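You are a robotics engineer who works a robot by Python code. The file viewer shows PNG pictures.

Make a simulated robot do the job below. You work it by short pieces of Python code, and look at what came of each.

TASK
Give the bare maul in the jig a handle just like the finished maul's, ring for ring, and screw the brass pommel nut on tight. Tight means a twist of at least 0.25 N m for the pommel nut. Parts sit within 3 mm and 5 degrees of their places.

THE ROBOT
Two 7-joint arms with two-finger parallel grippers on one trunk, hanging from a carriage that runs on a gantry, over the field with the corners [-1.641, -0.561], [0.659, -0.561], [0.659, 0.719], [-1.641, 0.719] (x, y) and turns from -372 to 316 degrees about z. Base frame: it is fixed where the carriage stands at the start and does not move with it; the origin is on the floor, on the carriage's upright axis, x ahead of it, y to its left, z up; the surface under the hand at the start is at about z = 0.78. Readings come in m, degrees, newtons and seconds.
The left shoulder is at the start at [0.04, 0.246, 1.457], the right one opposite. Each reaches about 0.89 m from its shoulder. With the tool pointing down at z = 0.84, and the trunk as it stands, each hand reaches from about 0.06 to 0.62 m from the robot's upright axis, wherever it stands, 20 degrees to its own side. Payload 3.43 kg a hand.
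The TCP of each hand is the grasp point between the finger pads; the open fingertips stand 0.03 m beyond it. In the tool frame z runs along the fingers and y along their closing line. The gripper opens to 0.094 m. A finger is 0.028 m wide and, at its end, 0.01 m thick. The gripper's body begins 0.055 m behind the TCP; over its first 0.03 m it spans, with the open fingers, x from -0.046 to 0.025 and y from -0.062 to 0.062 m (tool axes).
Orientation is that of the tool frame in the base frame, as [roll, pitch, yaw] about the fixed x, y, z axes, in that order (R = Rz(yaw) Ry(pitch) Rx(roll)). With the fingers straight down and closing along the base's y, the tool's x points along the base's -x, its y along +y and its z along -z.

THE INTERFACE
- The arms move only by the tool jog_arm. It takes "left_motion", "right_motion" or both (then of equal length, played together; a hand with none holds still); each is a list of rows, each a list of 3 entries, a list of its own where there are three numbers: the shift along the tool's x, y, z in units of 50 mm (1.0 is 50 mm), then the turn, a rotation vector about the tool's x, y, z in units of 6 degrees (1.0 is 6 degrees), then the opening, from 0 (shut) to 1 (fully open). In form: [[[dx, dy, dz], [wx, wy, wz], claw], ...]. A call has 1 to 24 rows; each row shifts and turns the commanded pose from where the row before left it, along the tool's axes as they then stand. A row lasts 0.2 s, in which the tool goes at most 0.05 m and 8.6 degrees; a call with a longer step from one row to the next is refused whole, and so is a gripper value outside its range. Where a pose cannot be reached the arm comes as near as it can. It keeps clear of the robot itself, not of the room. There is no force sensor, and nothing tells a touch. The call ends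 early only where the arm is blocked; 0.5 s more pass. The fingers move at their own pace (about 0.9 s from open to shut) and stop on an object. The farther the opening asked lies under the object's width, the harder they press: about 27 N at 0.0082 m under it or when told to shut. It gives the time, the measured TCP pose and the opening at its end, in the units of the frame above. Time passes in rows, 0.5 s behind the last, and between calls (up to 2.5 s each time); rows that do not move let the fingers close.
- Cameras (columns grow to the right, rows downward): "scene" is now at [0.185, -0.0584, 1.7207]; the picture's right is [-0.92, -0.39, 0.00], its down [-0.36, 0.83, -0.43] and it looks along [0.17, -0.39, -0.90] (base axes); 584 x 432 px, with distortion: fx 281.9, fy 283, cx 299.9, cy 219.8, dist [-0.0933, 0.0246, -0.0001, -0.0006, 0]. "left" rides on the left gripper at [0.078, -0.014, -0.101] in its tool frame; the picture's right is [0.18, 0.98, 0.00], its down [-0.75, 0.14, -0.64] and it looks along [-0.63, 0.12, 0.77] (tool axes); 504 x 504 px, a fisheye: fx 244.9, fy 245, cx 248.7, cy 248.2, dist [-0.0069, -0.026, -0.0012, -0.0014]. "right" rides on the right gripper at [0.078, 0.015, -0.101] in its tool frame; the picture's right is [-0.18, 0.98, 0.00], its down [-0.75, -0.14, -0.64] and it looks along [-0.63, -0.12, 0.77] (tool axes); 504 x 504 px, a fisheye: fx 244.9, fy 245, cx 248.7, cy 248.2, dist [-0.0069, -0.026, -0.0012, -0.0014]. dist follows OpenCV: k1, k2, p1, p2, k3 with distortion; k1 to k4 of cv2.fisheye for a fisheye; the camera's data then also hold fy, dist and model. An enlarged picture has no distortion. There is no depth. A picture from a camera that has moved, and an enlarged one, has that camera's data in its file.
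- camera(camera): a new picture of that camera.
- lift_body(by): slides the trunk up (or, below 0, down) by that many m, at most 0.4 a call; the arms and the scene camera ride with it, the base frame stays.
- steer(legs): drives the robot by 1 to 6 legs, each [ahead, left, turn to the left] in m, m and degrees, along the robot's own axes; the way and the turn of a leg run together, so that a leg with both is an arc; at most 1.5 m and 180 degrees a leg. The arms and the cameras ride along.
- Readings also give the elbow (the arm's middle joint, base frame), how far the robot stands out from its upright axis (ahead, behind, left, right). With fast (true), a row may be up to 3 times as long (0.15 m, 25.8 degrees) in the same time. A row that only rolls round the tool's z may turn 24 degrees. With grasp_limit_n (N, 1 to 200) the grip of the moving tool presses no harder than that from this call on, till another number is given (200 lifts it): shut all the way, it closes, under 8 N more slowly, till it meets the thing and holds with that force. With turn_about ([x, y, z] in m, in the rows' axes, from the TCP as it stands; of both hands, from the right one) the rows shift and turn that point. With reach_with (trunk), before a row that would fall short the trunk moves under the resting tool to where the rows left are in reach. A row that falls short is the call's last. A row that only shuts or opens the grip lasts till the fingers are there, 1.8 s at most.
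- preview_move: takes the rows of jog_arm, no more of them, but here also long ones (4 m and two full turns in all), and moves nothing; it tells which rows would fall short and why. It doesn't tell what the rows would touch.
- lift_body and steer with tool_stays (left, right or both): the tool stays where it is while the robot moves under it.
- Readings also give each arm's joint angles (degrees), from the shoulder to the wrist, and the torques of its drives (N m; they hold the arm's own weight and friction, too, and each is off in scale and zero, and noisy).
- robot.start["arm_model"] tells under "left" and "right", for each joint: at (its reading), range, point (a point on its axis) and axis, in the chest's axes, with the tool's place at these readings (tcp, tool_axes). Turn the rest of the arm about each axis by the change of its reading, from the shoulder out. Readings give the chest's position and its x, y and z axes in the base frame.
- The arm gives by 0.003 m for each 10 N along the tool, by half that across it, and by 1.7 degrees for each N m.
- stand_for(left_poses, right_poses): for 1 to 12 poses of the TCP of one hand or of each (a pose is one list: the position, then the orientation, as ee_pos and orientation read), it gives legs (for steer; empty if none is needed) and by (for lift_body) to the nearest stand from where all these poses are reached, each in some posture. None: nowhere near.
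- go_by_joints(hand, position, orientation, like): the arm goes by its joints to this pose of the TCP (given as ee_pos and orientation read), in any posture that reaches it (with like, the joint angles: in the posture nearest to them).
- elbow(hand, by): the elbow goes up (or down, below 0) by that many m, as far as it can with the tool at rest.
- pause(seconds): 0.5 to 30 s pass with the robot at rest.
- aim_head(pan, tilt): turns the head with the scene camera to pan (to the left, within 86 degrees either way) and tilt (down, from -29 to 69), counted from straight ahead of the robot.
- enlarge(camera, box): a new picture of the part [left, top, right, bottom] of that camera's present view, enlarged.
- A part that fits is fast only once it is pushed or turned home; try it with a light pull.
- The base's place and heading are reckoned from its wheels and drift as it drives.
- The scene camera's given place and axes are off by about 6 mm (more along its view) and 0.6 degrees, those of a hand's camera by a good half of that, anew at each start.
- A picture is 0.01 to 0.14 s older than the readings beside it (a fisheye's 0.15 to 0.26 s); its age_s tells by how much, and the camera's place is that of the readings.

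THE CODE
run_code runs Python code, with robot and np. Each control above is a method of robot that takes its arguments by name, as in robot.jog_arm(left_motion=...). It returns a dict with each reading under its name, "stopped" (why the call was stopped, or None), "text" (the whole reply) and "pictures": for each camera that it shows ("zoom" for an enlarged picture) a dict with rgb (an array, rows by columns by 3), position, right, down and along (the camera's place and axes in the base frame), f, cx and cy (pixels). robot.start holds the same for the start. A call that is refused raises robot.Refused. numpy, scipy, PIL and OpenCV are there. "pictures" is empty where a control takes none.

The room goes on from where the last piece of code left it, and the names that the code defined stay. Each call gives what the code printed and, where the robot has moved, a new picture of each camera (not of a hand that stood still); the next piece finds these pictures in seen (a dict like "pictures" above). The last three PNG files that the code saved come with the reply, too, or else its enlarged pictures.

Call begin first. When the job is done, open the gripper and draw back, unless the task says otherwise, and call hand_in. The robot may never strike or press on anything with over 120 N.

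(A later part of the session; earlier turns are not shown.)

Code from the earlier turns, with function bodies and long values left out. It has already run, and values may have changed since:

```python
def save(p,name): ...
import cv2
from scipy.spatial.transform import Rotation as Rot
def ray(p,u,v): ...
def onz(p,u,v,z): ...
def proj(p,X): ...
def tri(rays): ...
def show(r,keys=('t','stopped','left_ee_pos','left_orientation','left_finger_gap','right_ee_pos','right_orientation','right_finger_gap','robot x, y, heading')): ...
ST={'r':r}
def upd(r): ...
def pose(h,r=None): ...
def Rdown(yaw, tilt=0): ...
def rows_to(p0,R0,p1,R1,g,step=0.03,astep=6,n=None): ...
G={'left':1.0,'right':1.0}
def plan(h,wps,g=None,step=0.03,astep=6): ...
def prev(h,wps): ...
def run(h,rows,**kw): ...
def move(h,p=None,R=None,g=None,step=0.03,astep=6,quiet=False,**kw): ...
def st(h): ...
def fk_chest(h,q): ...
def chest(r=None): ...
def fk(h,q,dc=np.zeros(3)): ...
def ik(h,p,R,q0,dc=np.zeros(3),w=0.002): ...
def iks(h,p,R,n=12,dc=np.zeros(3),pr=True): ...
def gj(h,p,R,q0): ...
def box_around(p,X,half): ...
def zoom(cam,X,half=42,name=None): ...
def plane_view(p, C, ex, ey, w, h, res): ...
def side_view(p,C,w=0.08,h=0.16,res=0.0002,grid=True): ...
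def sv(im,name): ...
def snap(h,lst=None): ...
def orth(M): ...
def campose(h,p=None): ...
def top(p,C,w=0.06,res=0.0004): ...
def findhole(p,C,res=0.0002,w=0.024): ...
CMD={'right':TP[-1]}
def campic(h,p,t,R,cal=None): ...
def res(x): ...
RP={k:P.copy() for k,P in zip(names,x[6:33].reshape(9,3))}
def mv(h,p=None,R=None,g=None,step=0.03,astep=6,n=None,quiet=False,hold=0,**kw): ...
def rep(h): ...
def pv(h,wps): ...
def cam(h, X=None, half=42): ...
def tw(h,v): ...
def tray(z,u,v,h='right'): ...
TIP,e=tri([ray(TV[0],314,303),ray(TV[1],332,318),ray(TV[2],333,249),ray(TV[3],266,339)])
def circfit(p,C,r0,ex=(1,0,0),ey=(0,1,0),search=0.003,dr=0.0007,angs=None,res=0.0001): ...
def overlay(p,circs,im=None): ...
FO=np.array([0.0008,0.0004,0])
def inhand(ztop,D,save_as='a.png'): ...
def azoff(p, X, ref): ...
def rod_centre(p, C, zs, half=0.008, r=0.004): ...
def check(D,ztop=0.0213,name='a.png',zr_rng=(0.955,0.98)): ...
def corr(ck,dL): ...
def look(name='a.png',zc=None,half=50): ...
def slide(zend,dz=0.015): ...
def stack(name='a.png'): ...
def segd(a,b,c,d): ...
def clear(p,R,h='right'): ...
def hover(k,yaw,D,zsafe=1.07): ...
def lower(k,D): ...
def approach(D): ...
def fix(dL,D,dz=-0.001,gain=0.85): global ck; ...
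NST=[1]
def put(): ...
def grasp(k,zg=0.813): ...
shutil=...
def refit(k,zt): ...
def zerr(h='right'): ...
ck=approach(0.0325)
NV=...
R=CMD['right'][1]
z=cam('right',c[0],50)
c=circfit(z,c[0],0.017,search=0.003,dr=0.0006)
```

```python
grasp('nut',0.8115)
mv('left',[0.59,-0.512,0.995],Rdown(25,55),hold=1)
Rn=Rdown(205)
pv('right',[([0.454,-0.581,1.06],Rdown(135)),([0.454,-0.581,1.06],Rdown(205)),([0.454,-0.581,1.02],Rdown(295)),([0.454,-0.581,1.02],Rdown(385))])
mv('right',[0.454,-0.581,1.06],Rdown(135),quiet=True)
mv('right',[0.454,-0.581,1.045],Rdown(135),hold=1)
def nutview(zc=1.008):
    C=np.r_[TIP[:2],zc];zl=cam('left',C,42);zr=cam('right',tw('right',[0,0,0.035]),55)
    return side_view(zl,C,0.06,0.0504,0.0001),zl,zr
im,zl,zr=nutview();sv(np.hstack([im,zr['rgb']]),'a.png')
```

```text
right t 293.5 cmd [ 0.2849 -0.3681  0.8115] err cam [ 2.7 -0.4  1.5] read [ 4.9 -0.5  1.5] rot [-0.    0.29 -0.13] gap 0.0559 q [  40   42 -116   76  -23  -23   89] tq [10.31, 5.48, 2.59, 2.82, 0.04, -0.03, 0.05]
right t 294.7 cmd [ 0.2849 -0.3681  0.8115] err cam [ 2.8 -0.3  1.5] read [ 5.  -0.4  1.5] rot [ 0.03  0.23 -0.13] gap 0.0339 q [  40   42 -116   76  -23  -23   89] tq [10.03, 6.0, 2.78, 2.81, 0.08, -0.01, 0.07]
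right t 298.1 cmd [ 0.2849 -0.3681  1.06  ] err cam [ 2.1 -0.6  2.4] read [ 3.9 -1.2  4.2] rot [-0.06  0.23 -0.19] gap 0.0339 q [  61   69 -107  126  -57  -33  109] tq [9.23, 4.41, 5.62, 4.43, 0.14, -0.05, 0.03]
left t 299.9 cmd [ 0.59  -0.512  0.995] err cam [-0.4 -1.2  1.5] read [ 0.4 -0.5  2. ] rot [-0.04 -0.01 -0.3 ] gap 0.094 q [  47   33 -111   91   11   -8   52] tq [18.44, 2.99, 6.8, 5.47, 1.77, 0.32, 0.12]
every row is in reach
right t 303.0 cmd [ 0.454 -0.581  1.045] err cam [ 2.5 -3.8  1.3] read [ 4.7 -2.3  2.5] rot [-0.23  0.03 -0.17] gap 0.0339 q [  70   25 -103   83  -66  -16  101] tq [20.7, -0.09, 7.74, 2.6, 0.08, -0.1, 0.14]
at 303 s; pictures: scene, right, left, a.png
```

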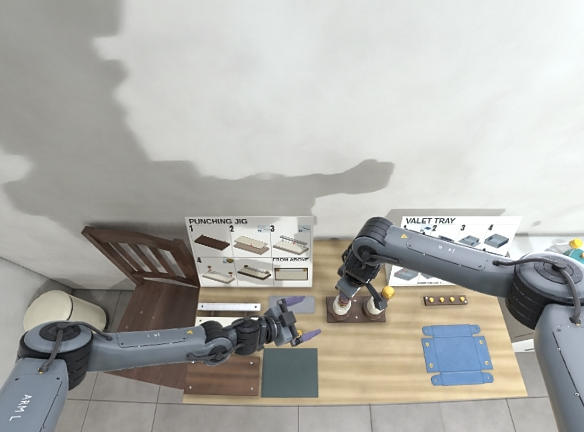

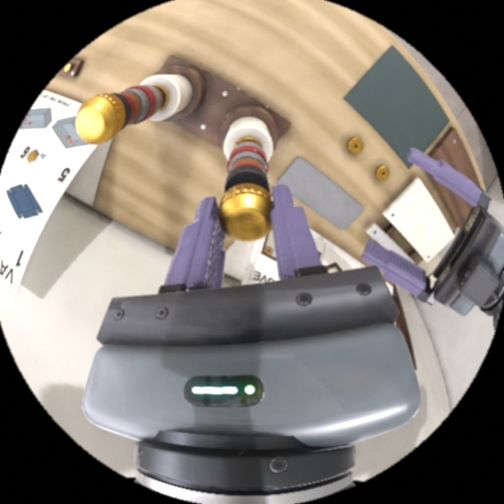

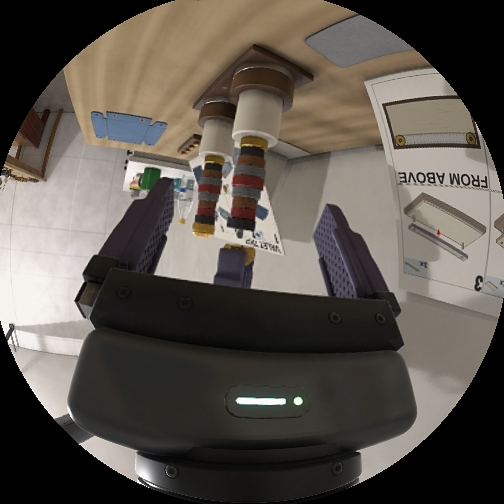

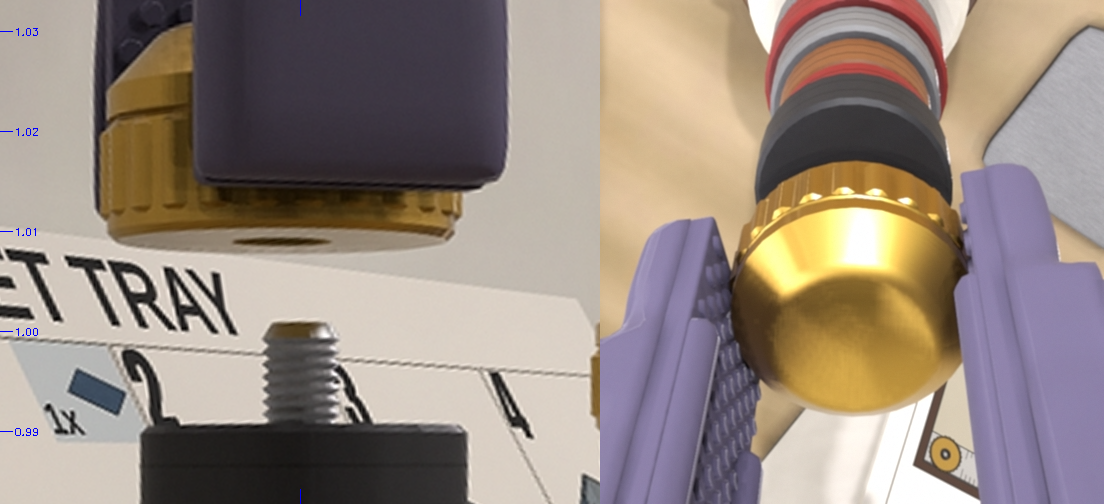

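```python
YAW=[135.0]
def roll(dyaw,dz=0.0,per=12.0,g=None,quiet=False,hold=1,about=None,**kw):
    # dyaw>0: anticlockwise seen from above
    p0,R0=CMD['right'];g=G['right'] if g is None else g
    n=int(np.ceil(abs(dyaw)/per));rows=[[[0,0,-dz/n/0.05],[0,0,-dyaw/n/6],float(g)]]*n+[[[0,0,0],[0,0,0],float(g)]]*hold
    r=run('right',rows,**kw)
    CMD['right']=(p0+R0.apply([0,0,-dz]),R0*Rot.from_euler('z',-dyaw,degrees=True));YAW[0]+=dyaw
    if not quiet or r['stopped']: rep('right')
    return r
ims=[];NZ=[]
for d in(-20,90,90,90):
    roll(d,hold=2);im,zl,zr=nutview();ims.append(im[100:450]);NZ.append((YAW[0],zl,zr,CMD['right']))
sv(np.vstack([np.hstack(ims[:2]),np.hstack(ims[2:])]),'a.png')
```

```text
right t 303.9 cmd [ 0.454 -0.581  1.045] err cam [ 2.5 -2.2  0.8] read [ 3.7 -1.   0.7] rot [-0.25  0.1  -0.1 ] gap 0.0339 q [ 67  26 -98  83 -69 -19 120] tq [20.13, -0.37, 7.78, 2.76, 0.17, -0.05, 0.04]
right t 306.2 cmd [ 0.454 -0.581  1.045] err cam [ 4.1 -1.2  0.4] read [ 3.9 -0.8  0.6] rot [-0.04  0.08  0.  ] gap 0.0339 q [  78   23 -116   85  -58   -9   38] tq [21.32, 0.4, 6.88, 1.54, -0.06, -0.04, 0.11]
right t 308.4 cmd [ 0.454 -0.581  1.045] err cam [ 3.4 -1.8  1.1] read [ 3.7 -1.3  1. ] rot [-0.08  0.11 -0.2 ] gap 0.0339 q [  83   20 -125   86  -53   -5  -48] tq [20.88, -0.6, 6.94, 0.33, 0.16, 0.05, 0.06]
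right t 310.4 cmd [ 0.454 -0.581  1.045] err cam [ 1.5 -0.4  1.1] read [ 3.7 -0.8  1. ] rot [-0.02  0.12  0.1 ] gap 0.0339 q [  83   20 -126   86  -52   -4 -138] tq [21.65, -1.1, 6.58, 0.33, 0.08, -0.08, 0.15]
at 310 s; pictures: scene, right, a.png
```

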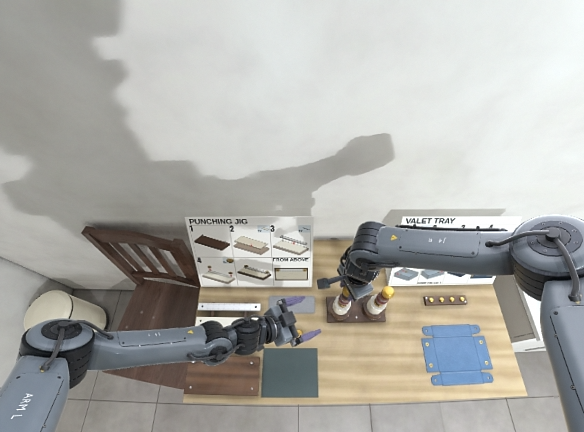

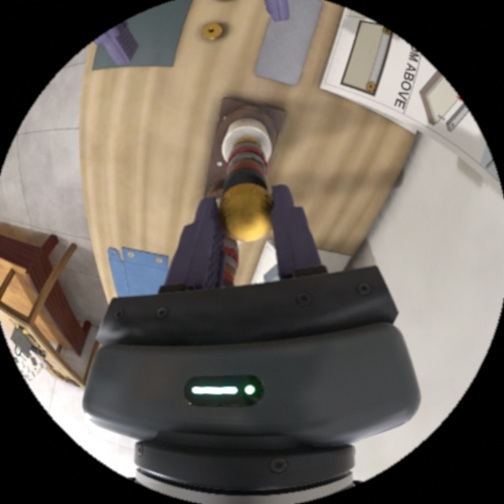

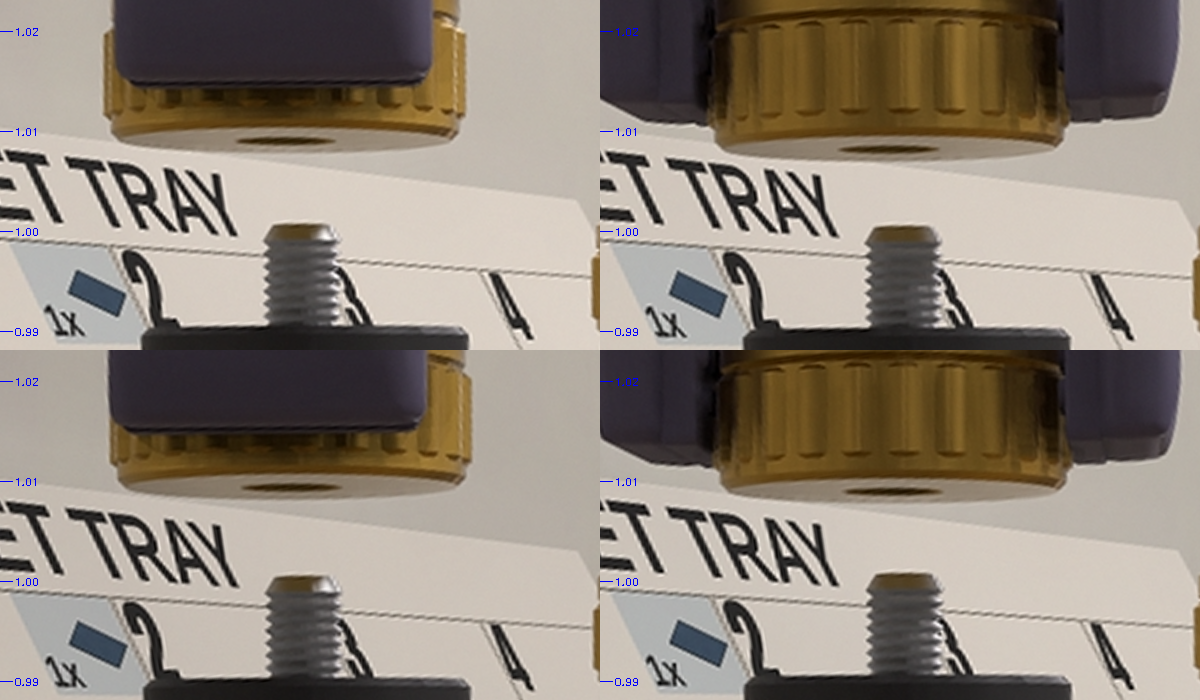

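```python
def nutoff(zr,pose_):
    t,R=pose_;ex,ey=R.apply([1,0,0]),R.apply([0,-1,0])
    c=circfit(zr,t+R.apply([0.0008,0.0004,0.0195]),0.0173,ex,ey,search=0.003,dr=0.0004)
    o,eR=azoff(zr,c[0],TIP)
    ss=[rod_centre(zr,TIP,zs,half=0.026,r=r_) for r_,zs in((0.0166,(0.981,0.989)),(0.0165,(0.945,0.953)),(0.0185,(0.933,0.941)),(0.0185,(0.921,0.929)))]
    print('nut in tool',(R.inv().apply(c[0]-t)*1000).round(2),round(c[1]*1000,2),'nut',round(o*1000,2),'stack',(np.array(ss)*1000).round(2).tolist(),eR)
    return o,np.array(ss)[:,0],eR
A=[];b=[]
for y,zl,zr,ps in NZ:
    o,ss,eR=nutoff(zr,ps);A.append(eR[:2]);b.append(o-np.median(ss))
_,eL=azoff(NZ[0][1],TIP,TIP)
print(np.array(b)*1000,eL)
sol=np.linalg.lstsq(np.array(A+[eL[:2]]*2),np.array(b+[-0.0013]*2),rcond=None)[0];print(sol*1000,(np.array(A)@sol)*1000,eL[:2]@sol*1000)
```

```text
nut in tool [ 0.34  0.26 19.5 ] 17.32 nut 1.95 stack [[2.7, 33.4], [2.5, 33.4], [1.95, 36.5], [3.8, 36.6]] [-0.9671 -0.2545  0.    ]
nut in tool [ 0.39  0.22 19.5 ] 17.29 nut -1.81 stack [[-3.0, 33.6], [-2.9, 33.4], [-1.95, 36.5], [-1.65, 37.1]] [ 0.2101 -0.9777  0.    ]
nut in tool [ 0.32  0.22 19.5 ] 17.3 nut -2.28 stack [[-3.9, 33.0], [-3.15, 32.7], [-3.05, 36.5], [-2.95, 36.5]] [ 0.9791  0.2035 -0.    ]
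nut in tool [ 0.34  0.2  19.5 ] 17.3 nut 1.54 stack [[3.3, 32.8], [2.5, 33.0], [2.55, 36.9], [2.45, 36.9]] [-0.25    0.9682  0.    ]
[-0.6548  0.6145  0.821  -0.9857] [-0.49    0.8717  0.    ]
[ 0.9848 -0.7514] [-0.7612  0.9416  0.8113 -0.9738] -1.1376116165015087
at 310 s; pictures: none, as the robot has not moved
```

```python
mv('right',CMD['right'][0]+[-0.001,0.0009,-0.003],hold=1,quiet=True)
roll(20,quiet=True)
mv('right',CMD['right'][0]+[0,0,-0.004],step=0.002,hold=2)
im,zl,zr=nutview(1.003);o,ss,eR=nutoff(zr,CMD['right']);sv(np.hstack([im,zr['rgb']]),'a.png')
```

```text
right t 313.0 cmd [ 0.453  -0.5801  1.038 ] err cam [ 2.5 -0.9  1.4] read [ 4.2 -0.9  2.3] rot [-0.01 -0.06 -0.13] gap 0.0339 q [  85   18 -130   86  -48   -2 -156] tq [20.94, 0.04, 6.12, 0.06, 0.01, 0.01, 0.08]
nut in tool [ 0.33  0.25 19.5 ] 17.31 nut 3.42 stack [[3.6, 32.8], [2.85, 32.9], [2.85, 36.9], [2.8, 36.8]] [-0.5858  0.8105  0.    ]
at 313 s; pictures: scene, right, a.png
```

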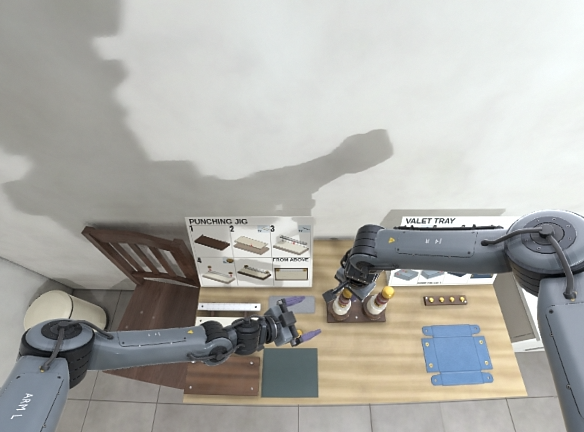

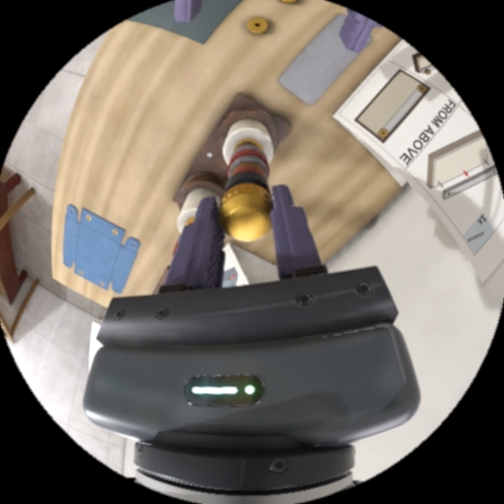

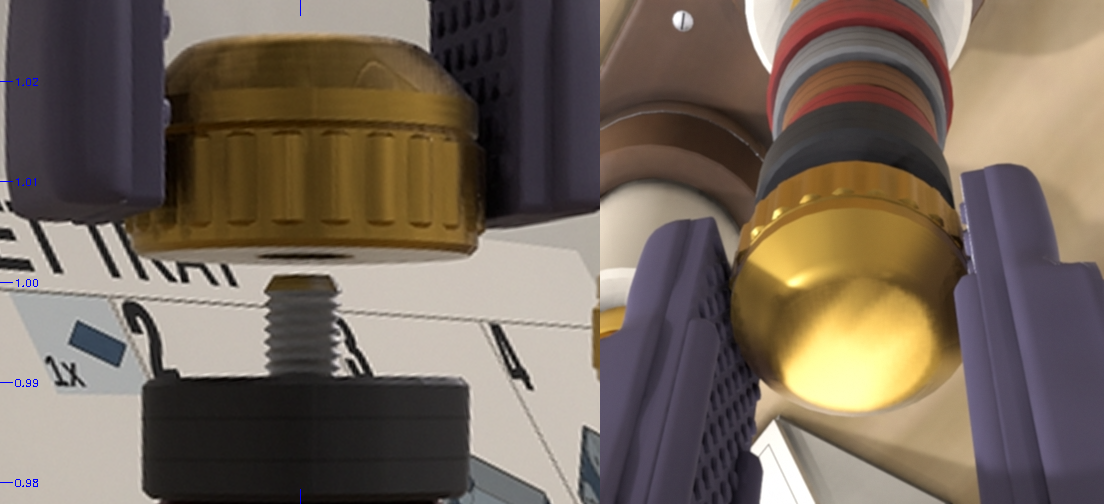

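```python
def strip(label=''):
    C=np.r_[TIP[:2],0.998];zl=cam('left',C,42);im=side_view(zl,C,0.05,0.028,0.0001);cv2.putText(im,label,(60,270),0,0.6,(255,0,0),2);return im
ims=[]
for dz in(-0.002,-0.002,-0.002,-0.0015):
    mv('right',CMD['right'][0]+[0,0,dz],step=0.001,hold=2);ims.append(strip('%.4f'%CMD['right'][0][2]))
    if ST['r']['right_joint torques'][0]<18: break
while len(ims)<4: ims.append(ims[0]*0)
sv(np.vstack([np.hstack(ims[:2]),np.hstack(ims[2:])]),'a.png')
```

```text
right t 314.1 cmd [ 0.453  -0.5801  1.036 ] err cam [ 1.6  0.2 -0.5] read [ 3.5 -0.5  2.4] rot [-0.03 -0.09 -0.11] gap 0.0339 q [  85   18 -130   86  -48   -3 -156] tq [21.53, -0.6, 6.0, 0.23, 0.04, 0.03, 0.08]
right t 315.2 cmd [ 0.453  -0.5801  1.034 ] err cam [ 0.9 -0.1  1.9] read [ 3.3 -0.8  2.3] rot [-0.   -0.03 -0.14] gap 0.0339 q [  84   18 -130   86  -48   -2 -156] tq [21.83, -0.25, 6.2, 0.39, 0.01, 0.04, 0.1]
right t 316.3 cmd [ 0.453  -0.5801  1.032 ] err cam [ 1.5 -1.8  1.1] read [3.7 0.1 1. ] rot [-0.01 -0.01 -0.13] gap 0.0339 q [  84   17 -130   85  -48   -2 -156] tq [21.07, 0.05, 6.28, -0.16, 0.11, -0.14, 0.14]
right t 317.2 cmd [ 0.453  -0.5801  1.0305] err cam [ 1.7 -0.3  0.3] read [ 5.2 -0.6  1.5] rot [ 0.06 -0.02 -0.14] gap 0.0339 q [  84   17 -130   85  -48   -2 -156] tq [21.96, -0.01, 6.79, 0.43, 0.18, -0.07, 0.11]
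at 317 s; pictures: scene, right, a.png
```

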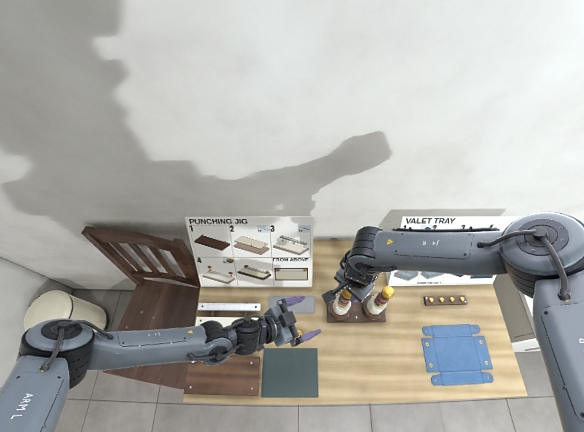

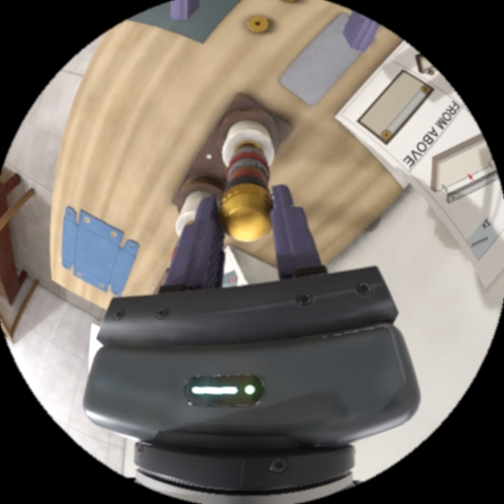

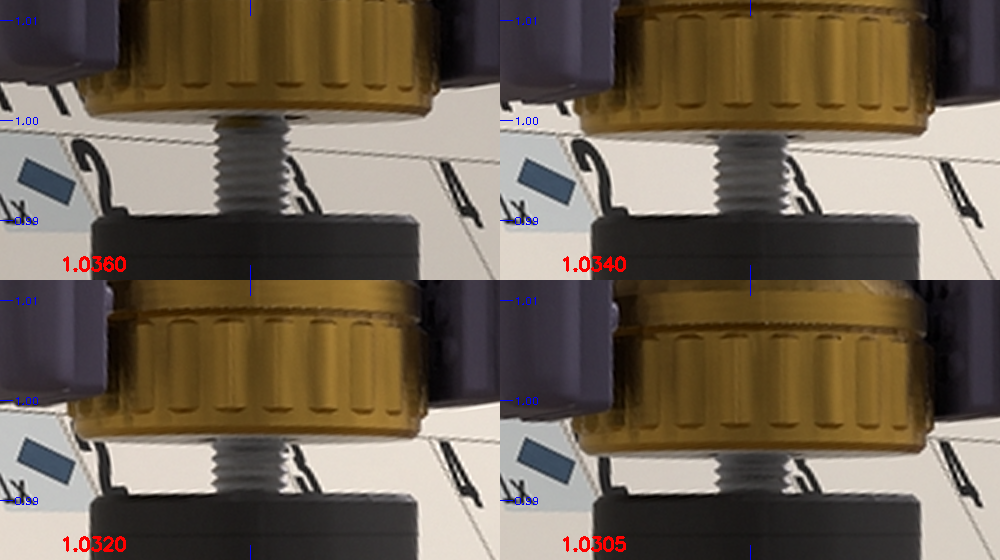

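```python
ims=[]
for dz in(-0.001,-0.001,-0.001,-0.001):
    mv('right',CMD['right'][0]+[0,0,dz],step=0.001,hold=2);ims.append(strip('%.4f'%CMD['right'][0][2]))
    if ST['r']['right_joint torques'][0]<19: break
while len(ims)<4: ims.append(ims[0]*0)
sv(np.vstack([np.hstack(ims[:2]),np.hstack(ims[2:])]),'a.png')
```

```text
right t 317.9 cmd [ 0.453  -0.5801  1.0295] err cam [ 1.8 -0.4  1.3] read [ 5.3 -0.6  2.5] rot [ 0.07 -0.01 -0.14] gap 0.0339 q [  84   17 -130   85  -48   -2 -156] tq [20.92, 0.34, 6.01, 0.18, 0.12, -0.02, 0.07]
right t 318.6 cmd [ 0.453  -0.5801  1.0285] err cam [ 2.8 -1.5  2.6] read [ 3.6 -1.4  3.9] rot [ 0.15  0.11 -0.1 ] gap 0.0339 q [  84   17 -130   85  -48   -2 -156] tq [20.35, -0.19, 5.86, -0.44, 0.31, -0.35, 0.11]
right t 319.3 cmd [ 0.453  -0.5801  1.0275] err cam [ 2.9 -1.3  3.6] read [ 3.7 -1.3  4.9] rot [ 0.1   0.16 -0.1 ] gap 0.0339 q [  84   17 -130   85  -48   -2 -156] tq [19.25, 0.26, 5.28, -0.41, 0.44, -0.4, 0.07]
right t 320.0 cmd [ 0.453  -0.5801  1.0265] err cam [ 2.8 -1.4  4.6] read [ 3.7 -1.3  5.9] rot [ 0.15  0.2  -0.1 ] gap 0.0339 q [  84   17 -130   85  -48   -2 -156] tq [18.38, -0.11, 5.09, -0.38, 0.5, -0.46, 0.05]
at 320 s; pictures: scene, a.png
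```

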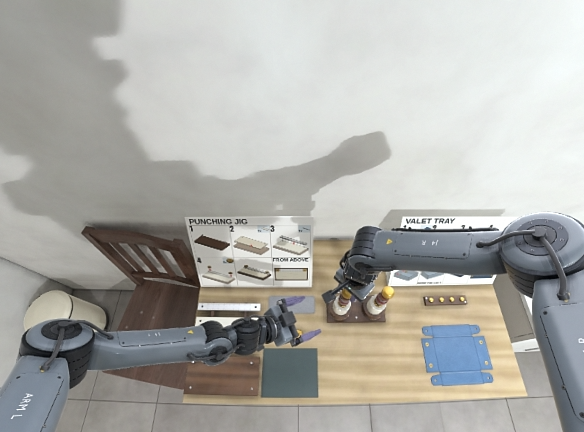

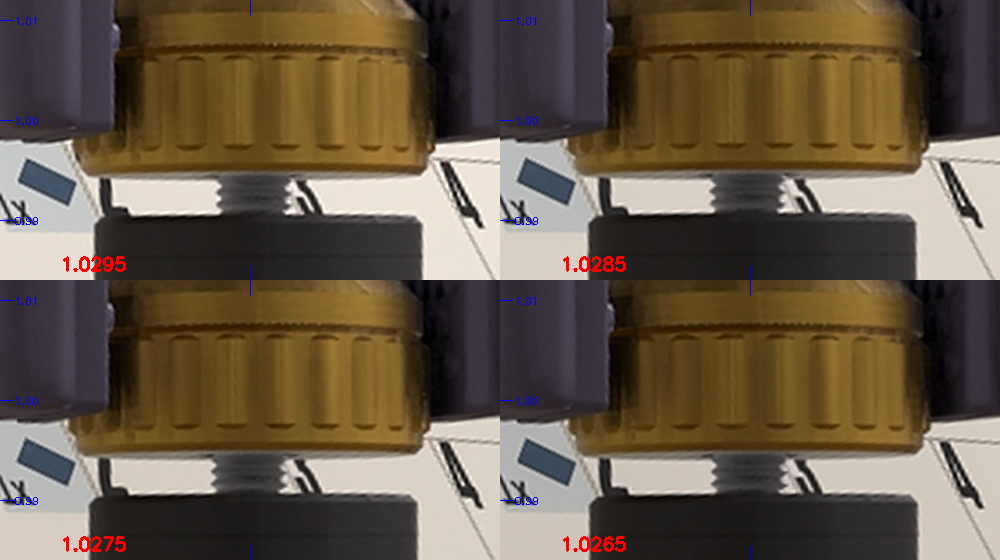

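```python
mv('right',CMD['right'][0]+[0,0,0.002],step=0.001,hold=1)
ims=[]
for i in range(4):
    roll(-75,dz=-0.00026,per=8);ims.append(strip('yaw %d'%YAW[0]))
    if abs(ST['r']['right_joint torques'][6]-0.08)>0.3: break
while len(ims)<4: ims.append(ims[0]*0)
sv(np.vstack([np.hstack(ims[:2]),np.hstack(ims[2:])]),'a.png')
```

```text
right t 320.9 cmd [ 0.453  -0.5801  1.0285] err cam [ 2.8 -1.2  2.6] read [ 3.7 -1.2  3.9] rot [ 0.13  0.2  -0.1 ] gap 0.0339 q [  84   17 -130   85  -48   -2 -156] tq [19.16, -0.62, 4.93, -0.42, 0.44, -0.38, 0.07]
right t 323.4 cmd [ 0.453  -0.5801  1.0282] err cam [ 3.  -1.3  2.2] read [ 3.7 -1.6  3.9] rot [ 0.15 -0.05 -0.13] gap 0.0339 q [  74   23 -113   82  -59  -11  -91] tq [19.12, -0.34, 6.74, 0.68, 0.04, -0.09, 0.09]
right t 325.8 cmd [ 0.453  -0.5801  1.028 ] err cam [ 4.  -0.9  3.4] read [ 3.7 -1.4  3.9] rot [-0.15 -0.01 -0.27] gap 0.0339 q [ 64  26 -97  80 -68 -20 -23] tq [17.68, -0.28, 6.53, 2.57, 0.21, -0.02, 0.16]
right t 328.1 cmd [ 0.453  -0.5801  1.0277] err cam [ 3.  -1.   3.4] read [ 3.7 -0.7  3.8] rot [-0.14  0.11 -0.25] gap 0.0339 q [ 56  26 -83  79 -74 -28  47] tq [19.04, -0.58, 7.66, 3.85, 0.02, 0.03, 0.11]
right t 330.4 cmd [ 0.453  -0.5801  1.0275] err cam [ 2.6 -2.1  2.6] read [ 4.  -0.9  3.8] rot [ 0.04  0.12 -0.28] gap 0.0339 q [ 55  26 -82  78 -75 -29 121] tq [17.65, -0.13, 6.54, 2.88, 0.17, -0.12, 0.17]
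at 330 s; pictures: scene, right, a.png
```

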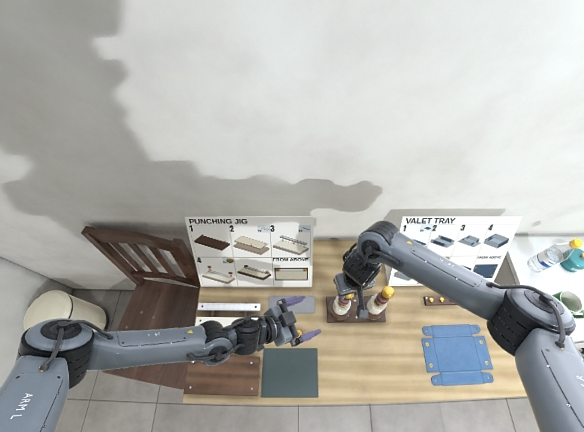

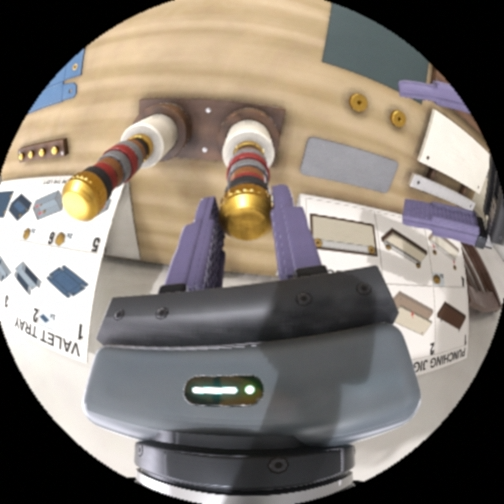

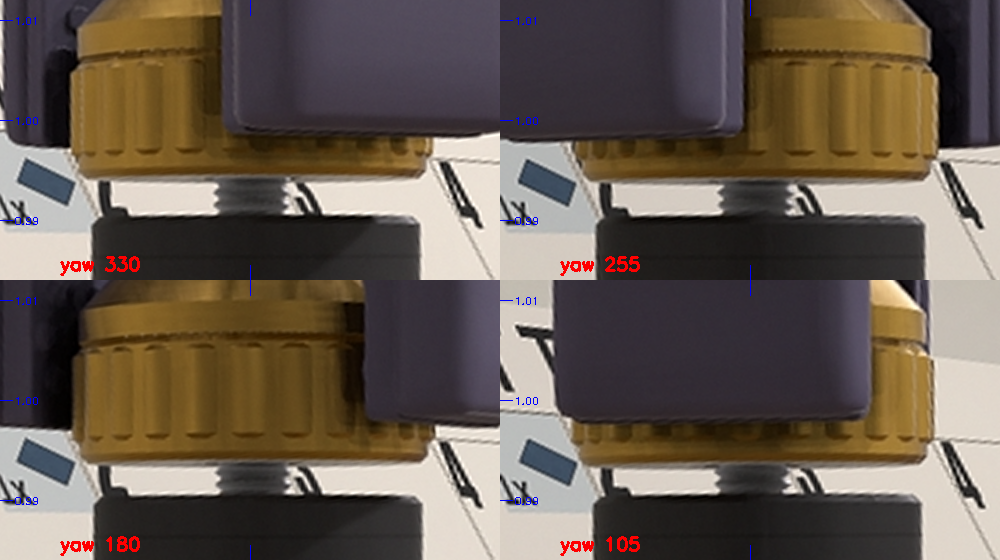

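```python
def tq7(n=4):
    v=[ST['r']['right_joint torques'][6]]
    for i in range(n-1): v.append(upd(robot.pause(seconds=0.5))['right_joint torques'][6])
    return float(np.mean(v))
def regrip(back=300):
    mv('right',g=0.62,hold=1,quiet=True)
    roll(back,per=15,hold=2)
    mv('right',g=0.0,hold=2)
mv('right',CMD['right'][0]+[0,0,0.001],step=0.001,quiet=True)
regrip(300)
print('rest torque',tq7())
ims=[]
for i in range(4):
    roll(-75,dz=-0.00026,per=8);ims.append(strip('yaw %d'%YAW[0]))
    if abs(ST['r']['right_joint torques'][6]-0.08)>0.3: break
while len(ims)<4: ims.append(ims[0]*0)
sv(np.vstack([np.hstack(ims[:2]),np.hstack(ims[2:])]),'a.png')
```

```text
right t 336.4 cmd [ 0.453  -0.5801  1.0285] err cam [ 1.3 -0.6  2.5] read [ 3.4 -0.4  3.2] rot [-0.18 -0.17 -0.12] gap 0.058 q [  84   18 -130   86  -48   -3 -156] tq [20.19, -0.86, 5.78, -0.26, 0.0, -0.06, 0.15]
right t 337.7 cmd [ 0.453  -0.5801  1.0285] err cam [ 1.7 -0.9  2.4] read [ 3.8 -0.7  3.1] rot [-0.16 -0.15 -0.12] gap 0.0355 q [  84   18 -130   86  -48   -3 -156] tq [20.21, -0.14, 5.99, 0.26, 0.01, -0.04, 0.1]
rest torque 0.07500000000000001
right t 341.7 cmd [ 0.453  -0.5801  1.0282] err cam [ 2.8 -1.3  2.1] read [ 3.8 -0.8  3.1] rot [ 0.    0.16 -0.18] gap 0.0355 q [  74   23 -113   83  -59  -11  -90] tq [20.03, 0.15, 7.57, 1.21, -0.01, -0.15, 0.07]
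right t 344.2 cmd [ 0.453  -0.5801  1.0279] err cam [1.7 0.8 2. ] read [ 3.9 -0.7  3.2] rot [ 0.08  0.12 -0.23] gap 0.0355 q [ 65  26 -97  81 -68 -19 -22] tq [20.43, 0.21, 8.37, 2.84, -0.2, -0.08, 0.22]
right t 346.7 cmd [ 0.453  -0.5801  1.0277] err cam [ 4.8 -2.1  1.2] read [ 6.1 -0.5  3.2] rot [-0.07  0.26  0.14] gap 0.0355 q [ 56  26 -83  78 -75 -28  47] tq [20.43, -0.39, 7.85, 4.67, 0.2, 0.08, 0.03]
right t 349.1 cmd [ 0.453  -0.5801  1.0274] err cam [ 2.  -2.   1.9] read [5.5 0.8 3.1] rot [-0.23 -0.03 -0.33] gap 0.0355 q [ 55  26 -81  79 -75 -29 121] tq [20.08, -0.08, 7.77, 4.53, 0.08, -0.02, 0.03]
at 349 s; pictures: scene, a.png
```

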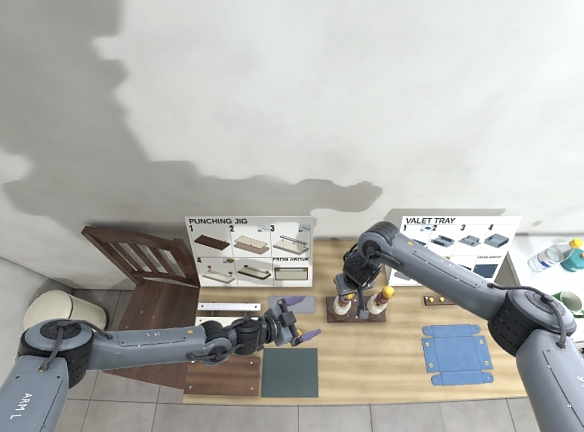

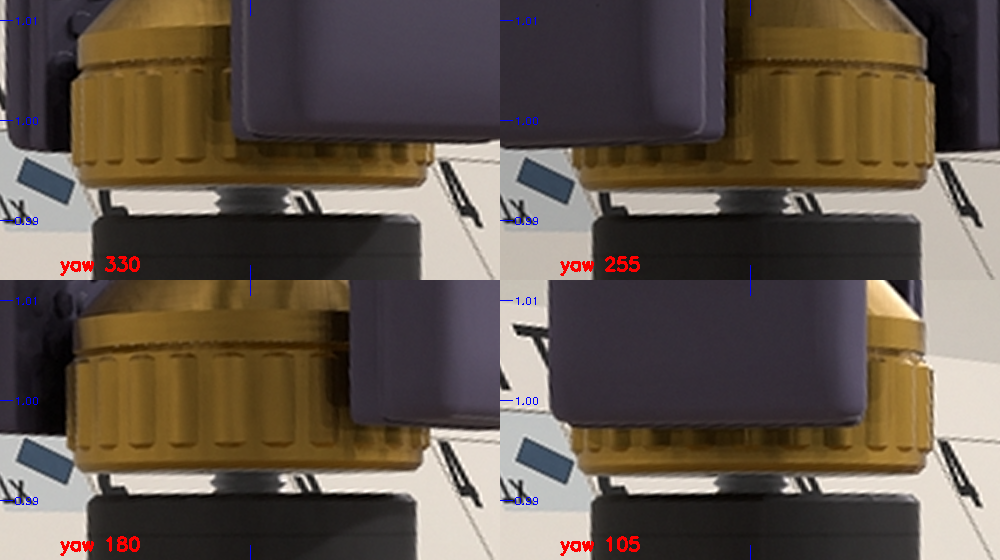

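```python
regrip(300)
ims=[]
for i in range(4):
    roll(-75,dz=-0.00026,per=8);ims.append(strip('yaw %d'%YAW[0]))
    if abs(ST['r']['right_joint torques'][6]-0.08)>0.25: break
while len(ims)<4: ims.append(ims[0]*0)
sv(np.vstack([np.hstack(ims[:2]),np.hstack(ims[2:])]),'a.png')
```

```text
right t 354.5 cmd [ 0.453  -0.5801  1.0274] err cam [2.7 0.2 3.8] read [ 3.1 -0.1  4.7] rot [-0.3   0.04  0.04] gap 0.0585 q [  83   18 -129   85  -48   -4 -157] tq [20.45, -0.63, 6.43, 0.11, -0.08, -0.02, 0.14]
right t 355.9 cmd [ 0.453  -0.5801  1.0274] err cam [2.9 0.2 3.7] read [ 3.3 -0.2  4.7] rot [-0.24  0.08  0.02] gap 0.0356 q [  83   18 -129   85  -48   -3 -157] tq [20.45, -0.52, 5.87, 0.31, -0.03, -0.07, 0.08]
right t 358.3 cmd [ 0.453  -0.5801  1.0272] err cam [ 3.1 -0.   3.9] read [ 3.2 -0.3  4.6] rot [-0.1   0.01  0.02] gap 0.0356 q [  73   23 -112   83  -60  -12  -91] tq [19.7, -0.17, 7.12, 1.58, 0.14, -0.09, 0.12]
right t 360.6 cmd [ 0.453  -0.5801  1.0269] err cam [ 4.  -2.4  3.9] read [ 3.4 -0.3  4.7] rot [-0.04  0.04 -0.09] gap 0.0356 q [ 65  26 -97  81 -68 -20 -23] tq [19.33, -0.13, 7.38, 2.49, 0.11, 0.0, 0.03]
right t 362.9 cmd [ 0.453  -0.5801  1.0266] err cam [ 3.2 -1.6  4.8] read [ 4.7 -1.5  5.1] rot [0.14 0.11 0.2 ] gap 0.0356 q [ 56  26 -82  78 -75 -28  46] tq [18.49, 0.27, 7.18, 3.89, -0.03, -0.1, 0.1]
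right t 365.2 cmd [ 0.453  -0.5801  1.0264] err cam [ 2.1 -2.1  3.1] read [ 4.6 -1.5  5. ] rot [ 0.18 -0.05 -0.19] gap 0.0356 q [ 55  26 -81  78 -76 -29 121] tq [18.34, 0.14, 6.97, 3.54, -0.01, -0.03, 0.09]
at 365 s; pictures: scene, a.png
```

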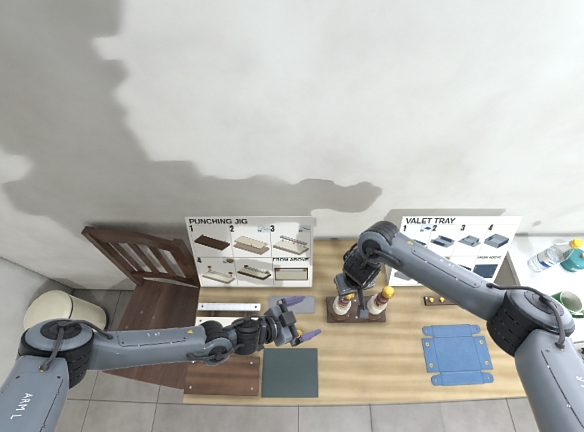

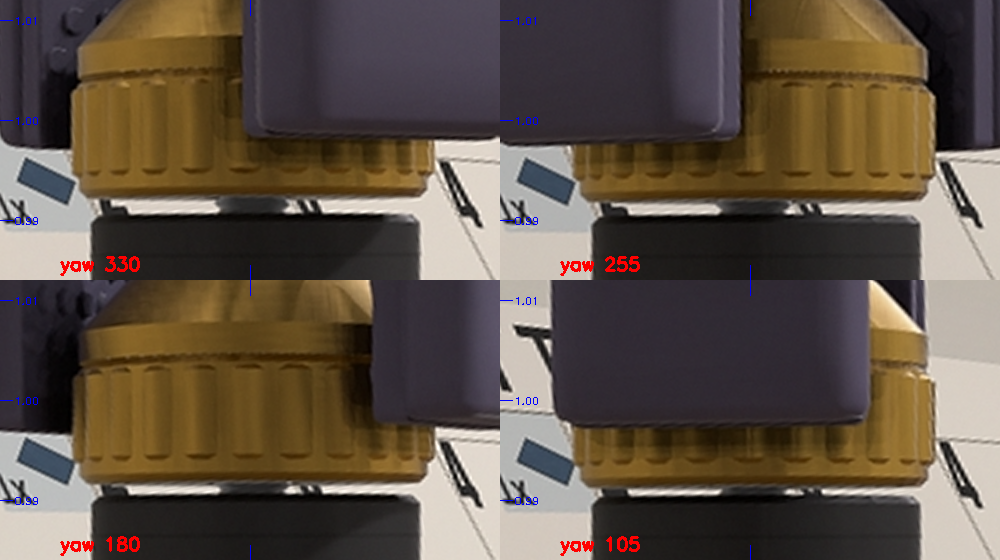

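```python
mv('right',g=0.62,hold=1,quiet=True)
roll(300,per=15,hold=2,quiet=True)
mv('right',CMD['right'][0]+[0,0,-0.003],step=0.002,hold=1)
T0=tq7(6);print('free torque',T0)
mv('right',g=0.0,hold=2)
ims=[strip('start')]
roll(-75,dz=-0.00026,per=8);roll(-60,dz=-0.0002,per=8)
for i in range(16):
    roll(-10,dz=-0.00003,per=3.4,quiet=True);T=tq7(2)-T0
    print(YAW[0],round(T,3),ST['r']['right_joint angles'][6],ST['r']['right_finger_gap'])
    if i==4: ims.append(strip('yaw %d'%YAW[0]))
    if abs(T)>0.16: break
ims.append(strip('yaw %d'%YAW[0]))
while len(ims)<4: ims.append(ims[0]*0)
sv(np.vstack([np.hstack(ims[:2]),np.hstack(ims[2:])]),'a.png')
```

```text
right t 371.3 cmd [ 0.453  -0.5801  1.0234] err cam [ 1.7 -1.   3.4] read [ 2.4 -0.5  4.1] rot [-0.18 -0.02 -0.19] gap 0.0587 q [  82   18 -129   84  -48   -4 -158] tq [20.57, -0.51, 5.73, 0.28, 0.15, -0.03, 0.12]
free torque 0.06833333333333332
right t 375.2 cmd [ 0.453  -0.5801  1.0234] err cam [ 1.5 -1.3  3.6] read [ 2.3 -0.8  4.3] rot [-0.23  0.02 -0.21] gap 0.034 q [  82   18 -129   84  -48   -4 -158] tq [20.67, -0.4, 6.06, -0.11, 0.06, -0.03, 0.07]
right t 377.6 cmd [ 0.453  -0.5801  1.0231] err cam [ 2.2 -0.4  3.6] read [4.1 0.1 5.4] rot [-0.24  0.24 -0.19] gap 0.034 q [  73   23 -112   82  -59  -12  -92] tq [21.24, -0.35, 7.93, 1.58, -0.11, 0.02, 0.08]
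right t 379.6 cmd [ 0.453  -0.5801  1.0229] err cam [ 3.3 -1.   4.5] read [ 4.8 -1.4  5.1] rot [ 0.33  0.17 -0.22] gap 0.034 q [ 65  25 -99  80 -67 -19 -38] tq [20.31, -0.05, 7.16, 1.84, 0.15, -0.37, 0.11]
260.0 0.037 -29.0 0.034
250.0 0.027 -19.6 0.034
240.0 -0.018 -11.0 0.034
230.0 0.027 -0.7 0.034
220.0 0.037 8.4 0.034
210.0 0.052 17.6 0.034
200.0 0.037 27.0 0.034
190.0 0.042 36.3 0.034
180.0 0.042 45.8 0.034
170.0 0.092 56.2 0.034
160.0 0.052 65.9 0.034
150.0 0.017 74.8 0.034
140.0 0.047 85.8 0.034
130.0 0.072 94.9 0.034
120.0 0.027 106.4 0.034
110.0 0.062 115.7 0.034
at 405 s; pictures: scene, right, a.png
```

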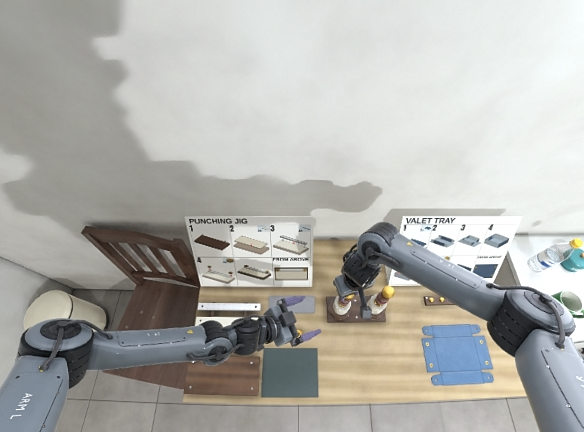

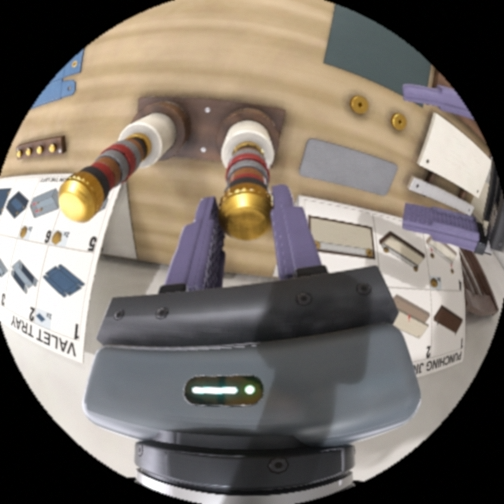

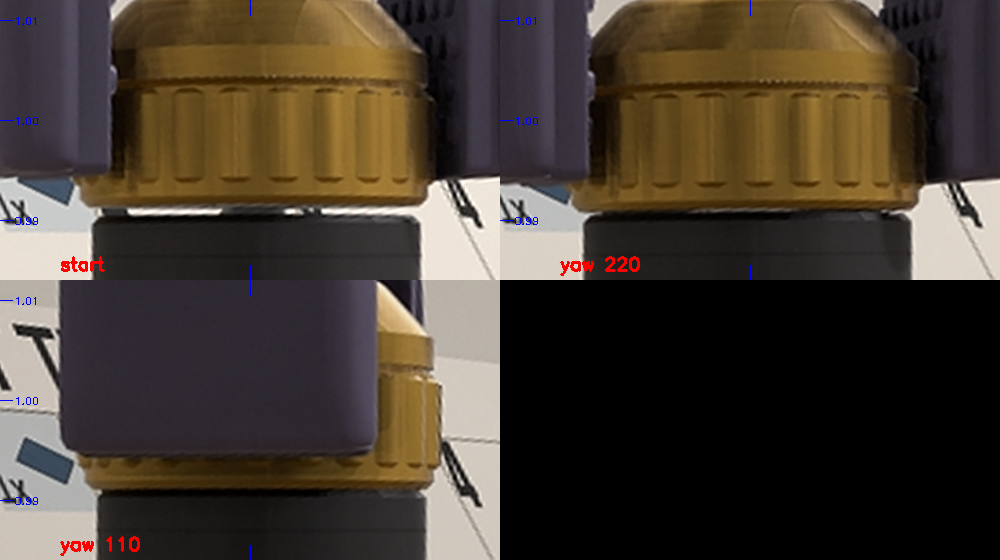

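```python
hd0=cam('left',np.r_[TIP[:2],0.86],50)
for i in range(8):
    roll(-5,dz=-0.00002,per=2.5,quiet=True);T=tq7(3)-T0
    print(YAW[0],round(T,3),ST['r']['right_joint angles'][6],ST['r']['right_finger_gap'])
    if abs(T)>0.16: break
hd1=cam('left',np.r_[TIP[:2],0.86],50)
sv(np.hstack([hd0['rgb'],hd1['rgb']]),'b.png');sv(strip(),'a.png')
```

```text
105.0 -0.022 120.9 0.034
100.0 0.022 125.5 0.034
95.0 0.052 129.8 0.034
90.0 0.012 134.7 0.034
85.0 0.062 139.4 0.034
80.0 0.008 144.1 0.034
75.0 0.035 148.4 0.034
70.0 0.085 153.1 0.034
at 419 s; pictures: scene, right, b.png, a.png
```

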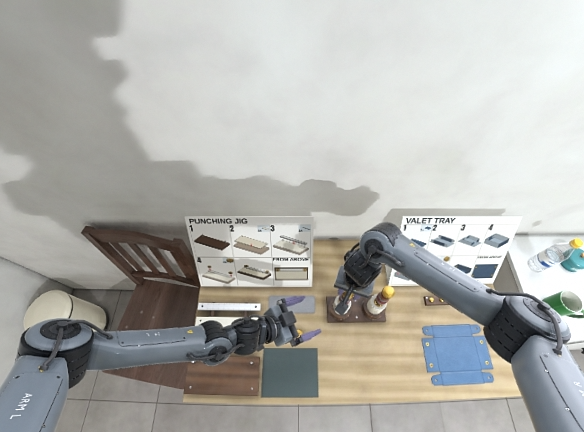

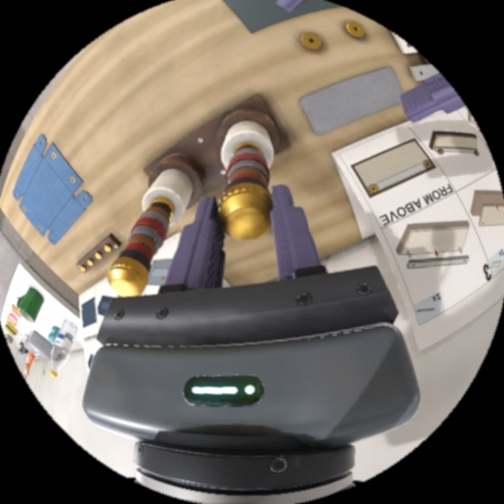

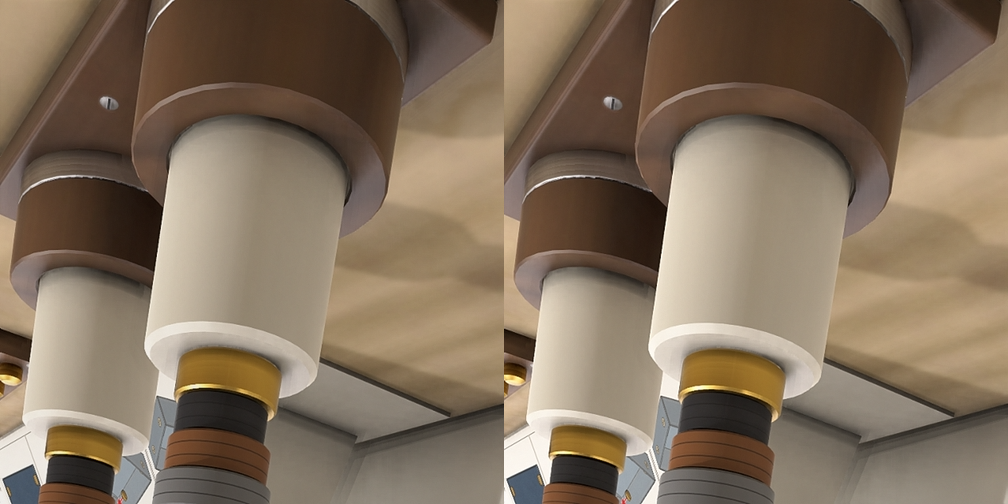

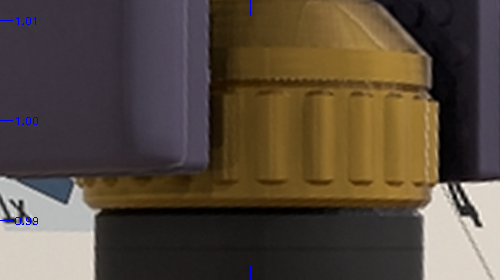

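```python
a=hd0['rgb'].astype(float);b=hd1['rgb'].astype(float)
ga=cv2.cvtColor(hd0['rgb'],cv2.COLOR_RGB2GRAY).astype(np.float32);gb=cv2.cvtColor(hd1['rgb'],cv2.COLOR_RGB2GRAY).astype(np.float32)
for nm,sl in(('cup',np.s_[0:110,130:420]),('headtop',np.s_[300:400,130:340]),('rings',np.s_[380:500,140:300]),('other',np.s_[150:480,0:130])):
    print(nm,cv2.phaseCorrelate(ga[sl].copy(),gb[sl].copy(),cv2.createHanningWindow(ga[sl].shape[::-1],cv2.CV_32F)))
def hp(g): 
    return np.clip(128+12*(cv2.GaussianBlur(g,(0,0),1.0)-cv2.GaussianBlur(g,(0,0),5)),0,255).astype(np.uint8)
sv(np.hstack([hp(ga),hp(gb)]),'b.png')
def full():
    C=np.r_[TIP[:2],0.92];zl=cam('left',C,95);return side_view(zl,C,0.09,0.2,0.00025)
f0=full()
mv('right',g=0.62,hold=2)
f1=full();sv(np.hstack([f0,f1]),'a.png');sv(strip(),'c.png')
```

```text
cup ((-0.19216732017395088, 0.05860778335729577), 0.9425466245015462)
headtop ((0.02043457794066228, 1.1545844526116227), 0.9522843141908999)
rings ((0.04573194078990639, 0.8371046735883922), 0.949996303319931)
other ((0.4038826459977969, -0.012518476549274737), 0.9561608874160076)
right t 420.5 cmd [ 0.453  -0.5801  1.0223] err cam [ 2.7 -1.7  5.9] read [5.1 0.5 5.5] rot [-0.02  0.1   0.2 ] gap 0.058 q [ 52  25 -76  77 -77 -32 154] tq [18.67, -0.45, 6.46, 4.37, 0.2, -0.15, 0.01]
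at 420 s; pictures: scene, right, b.png, a.png, c.png
```

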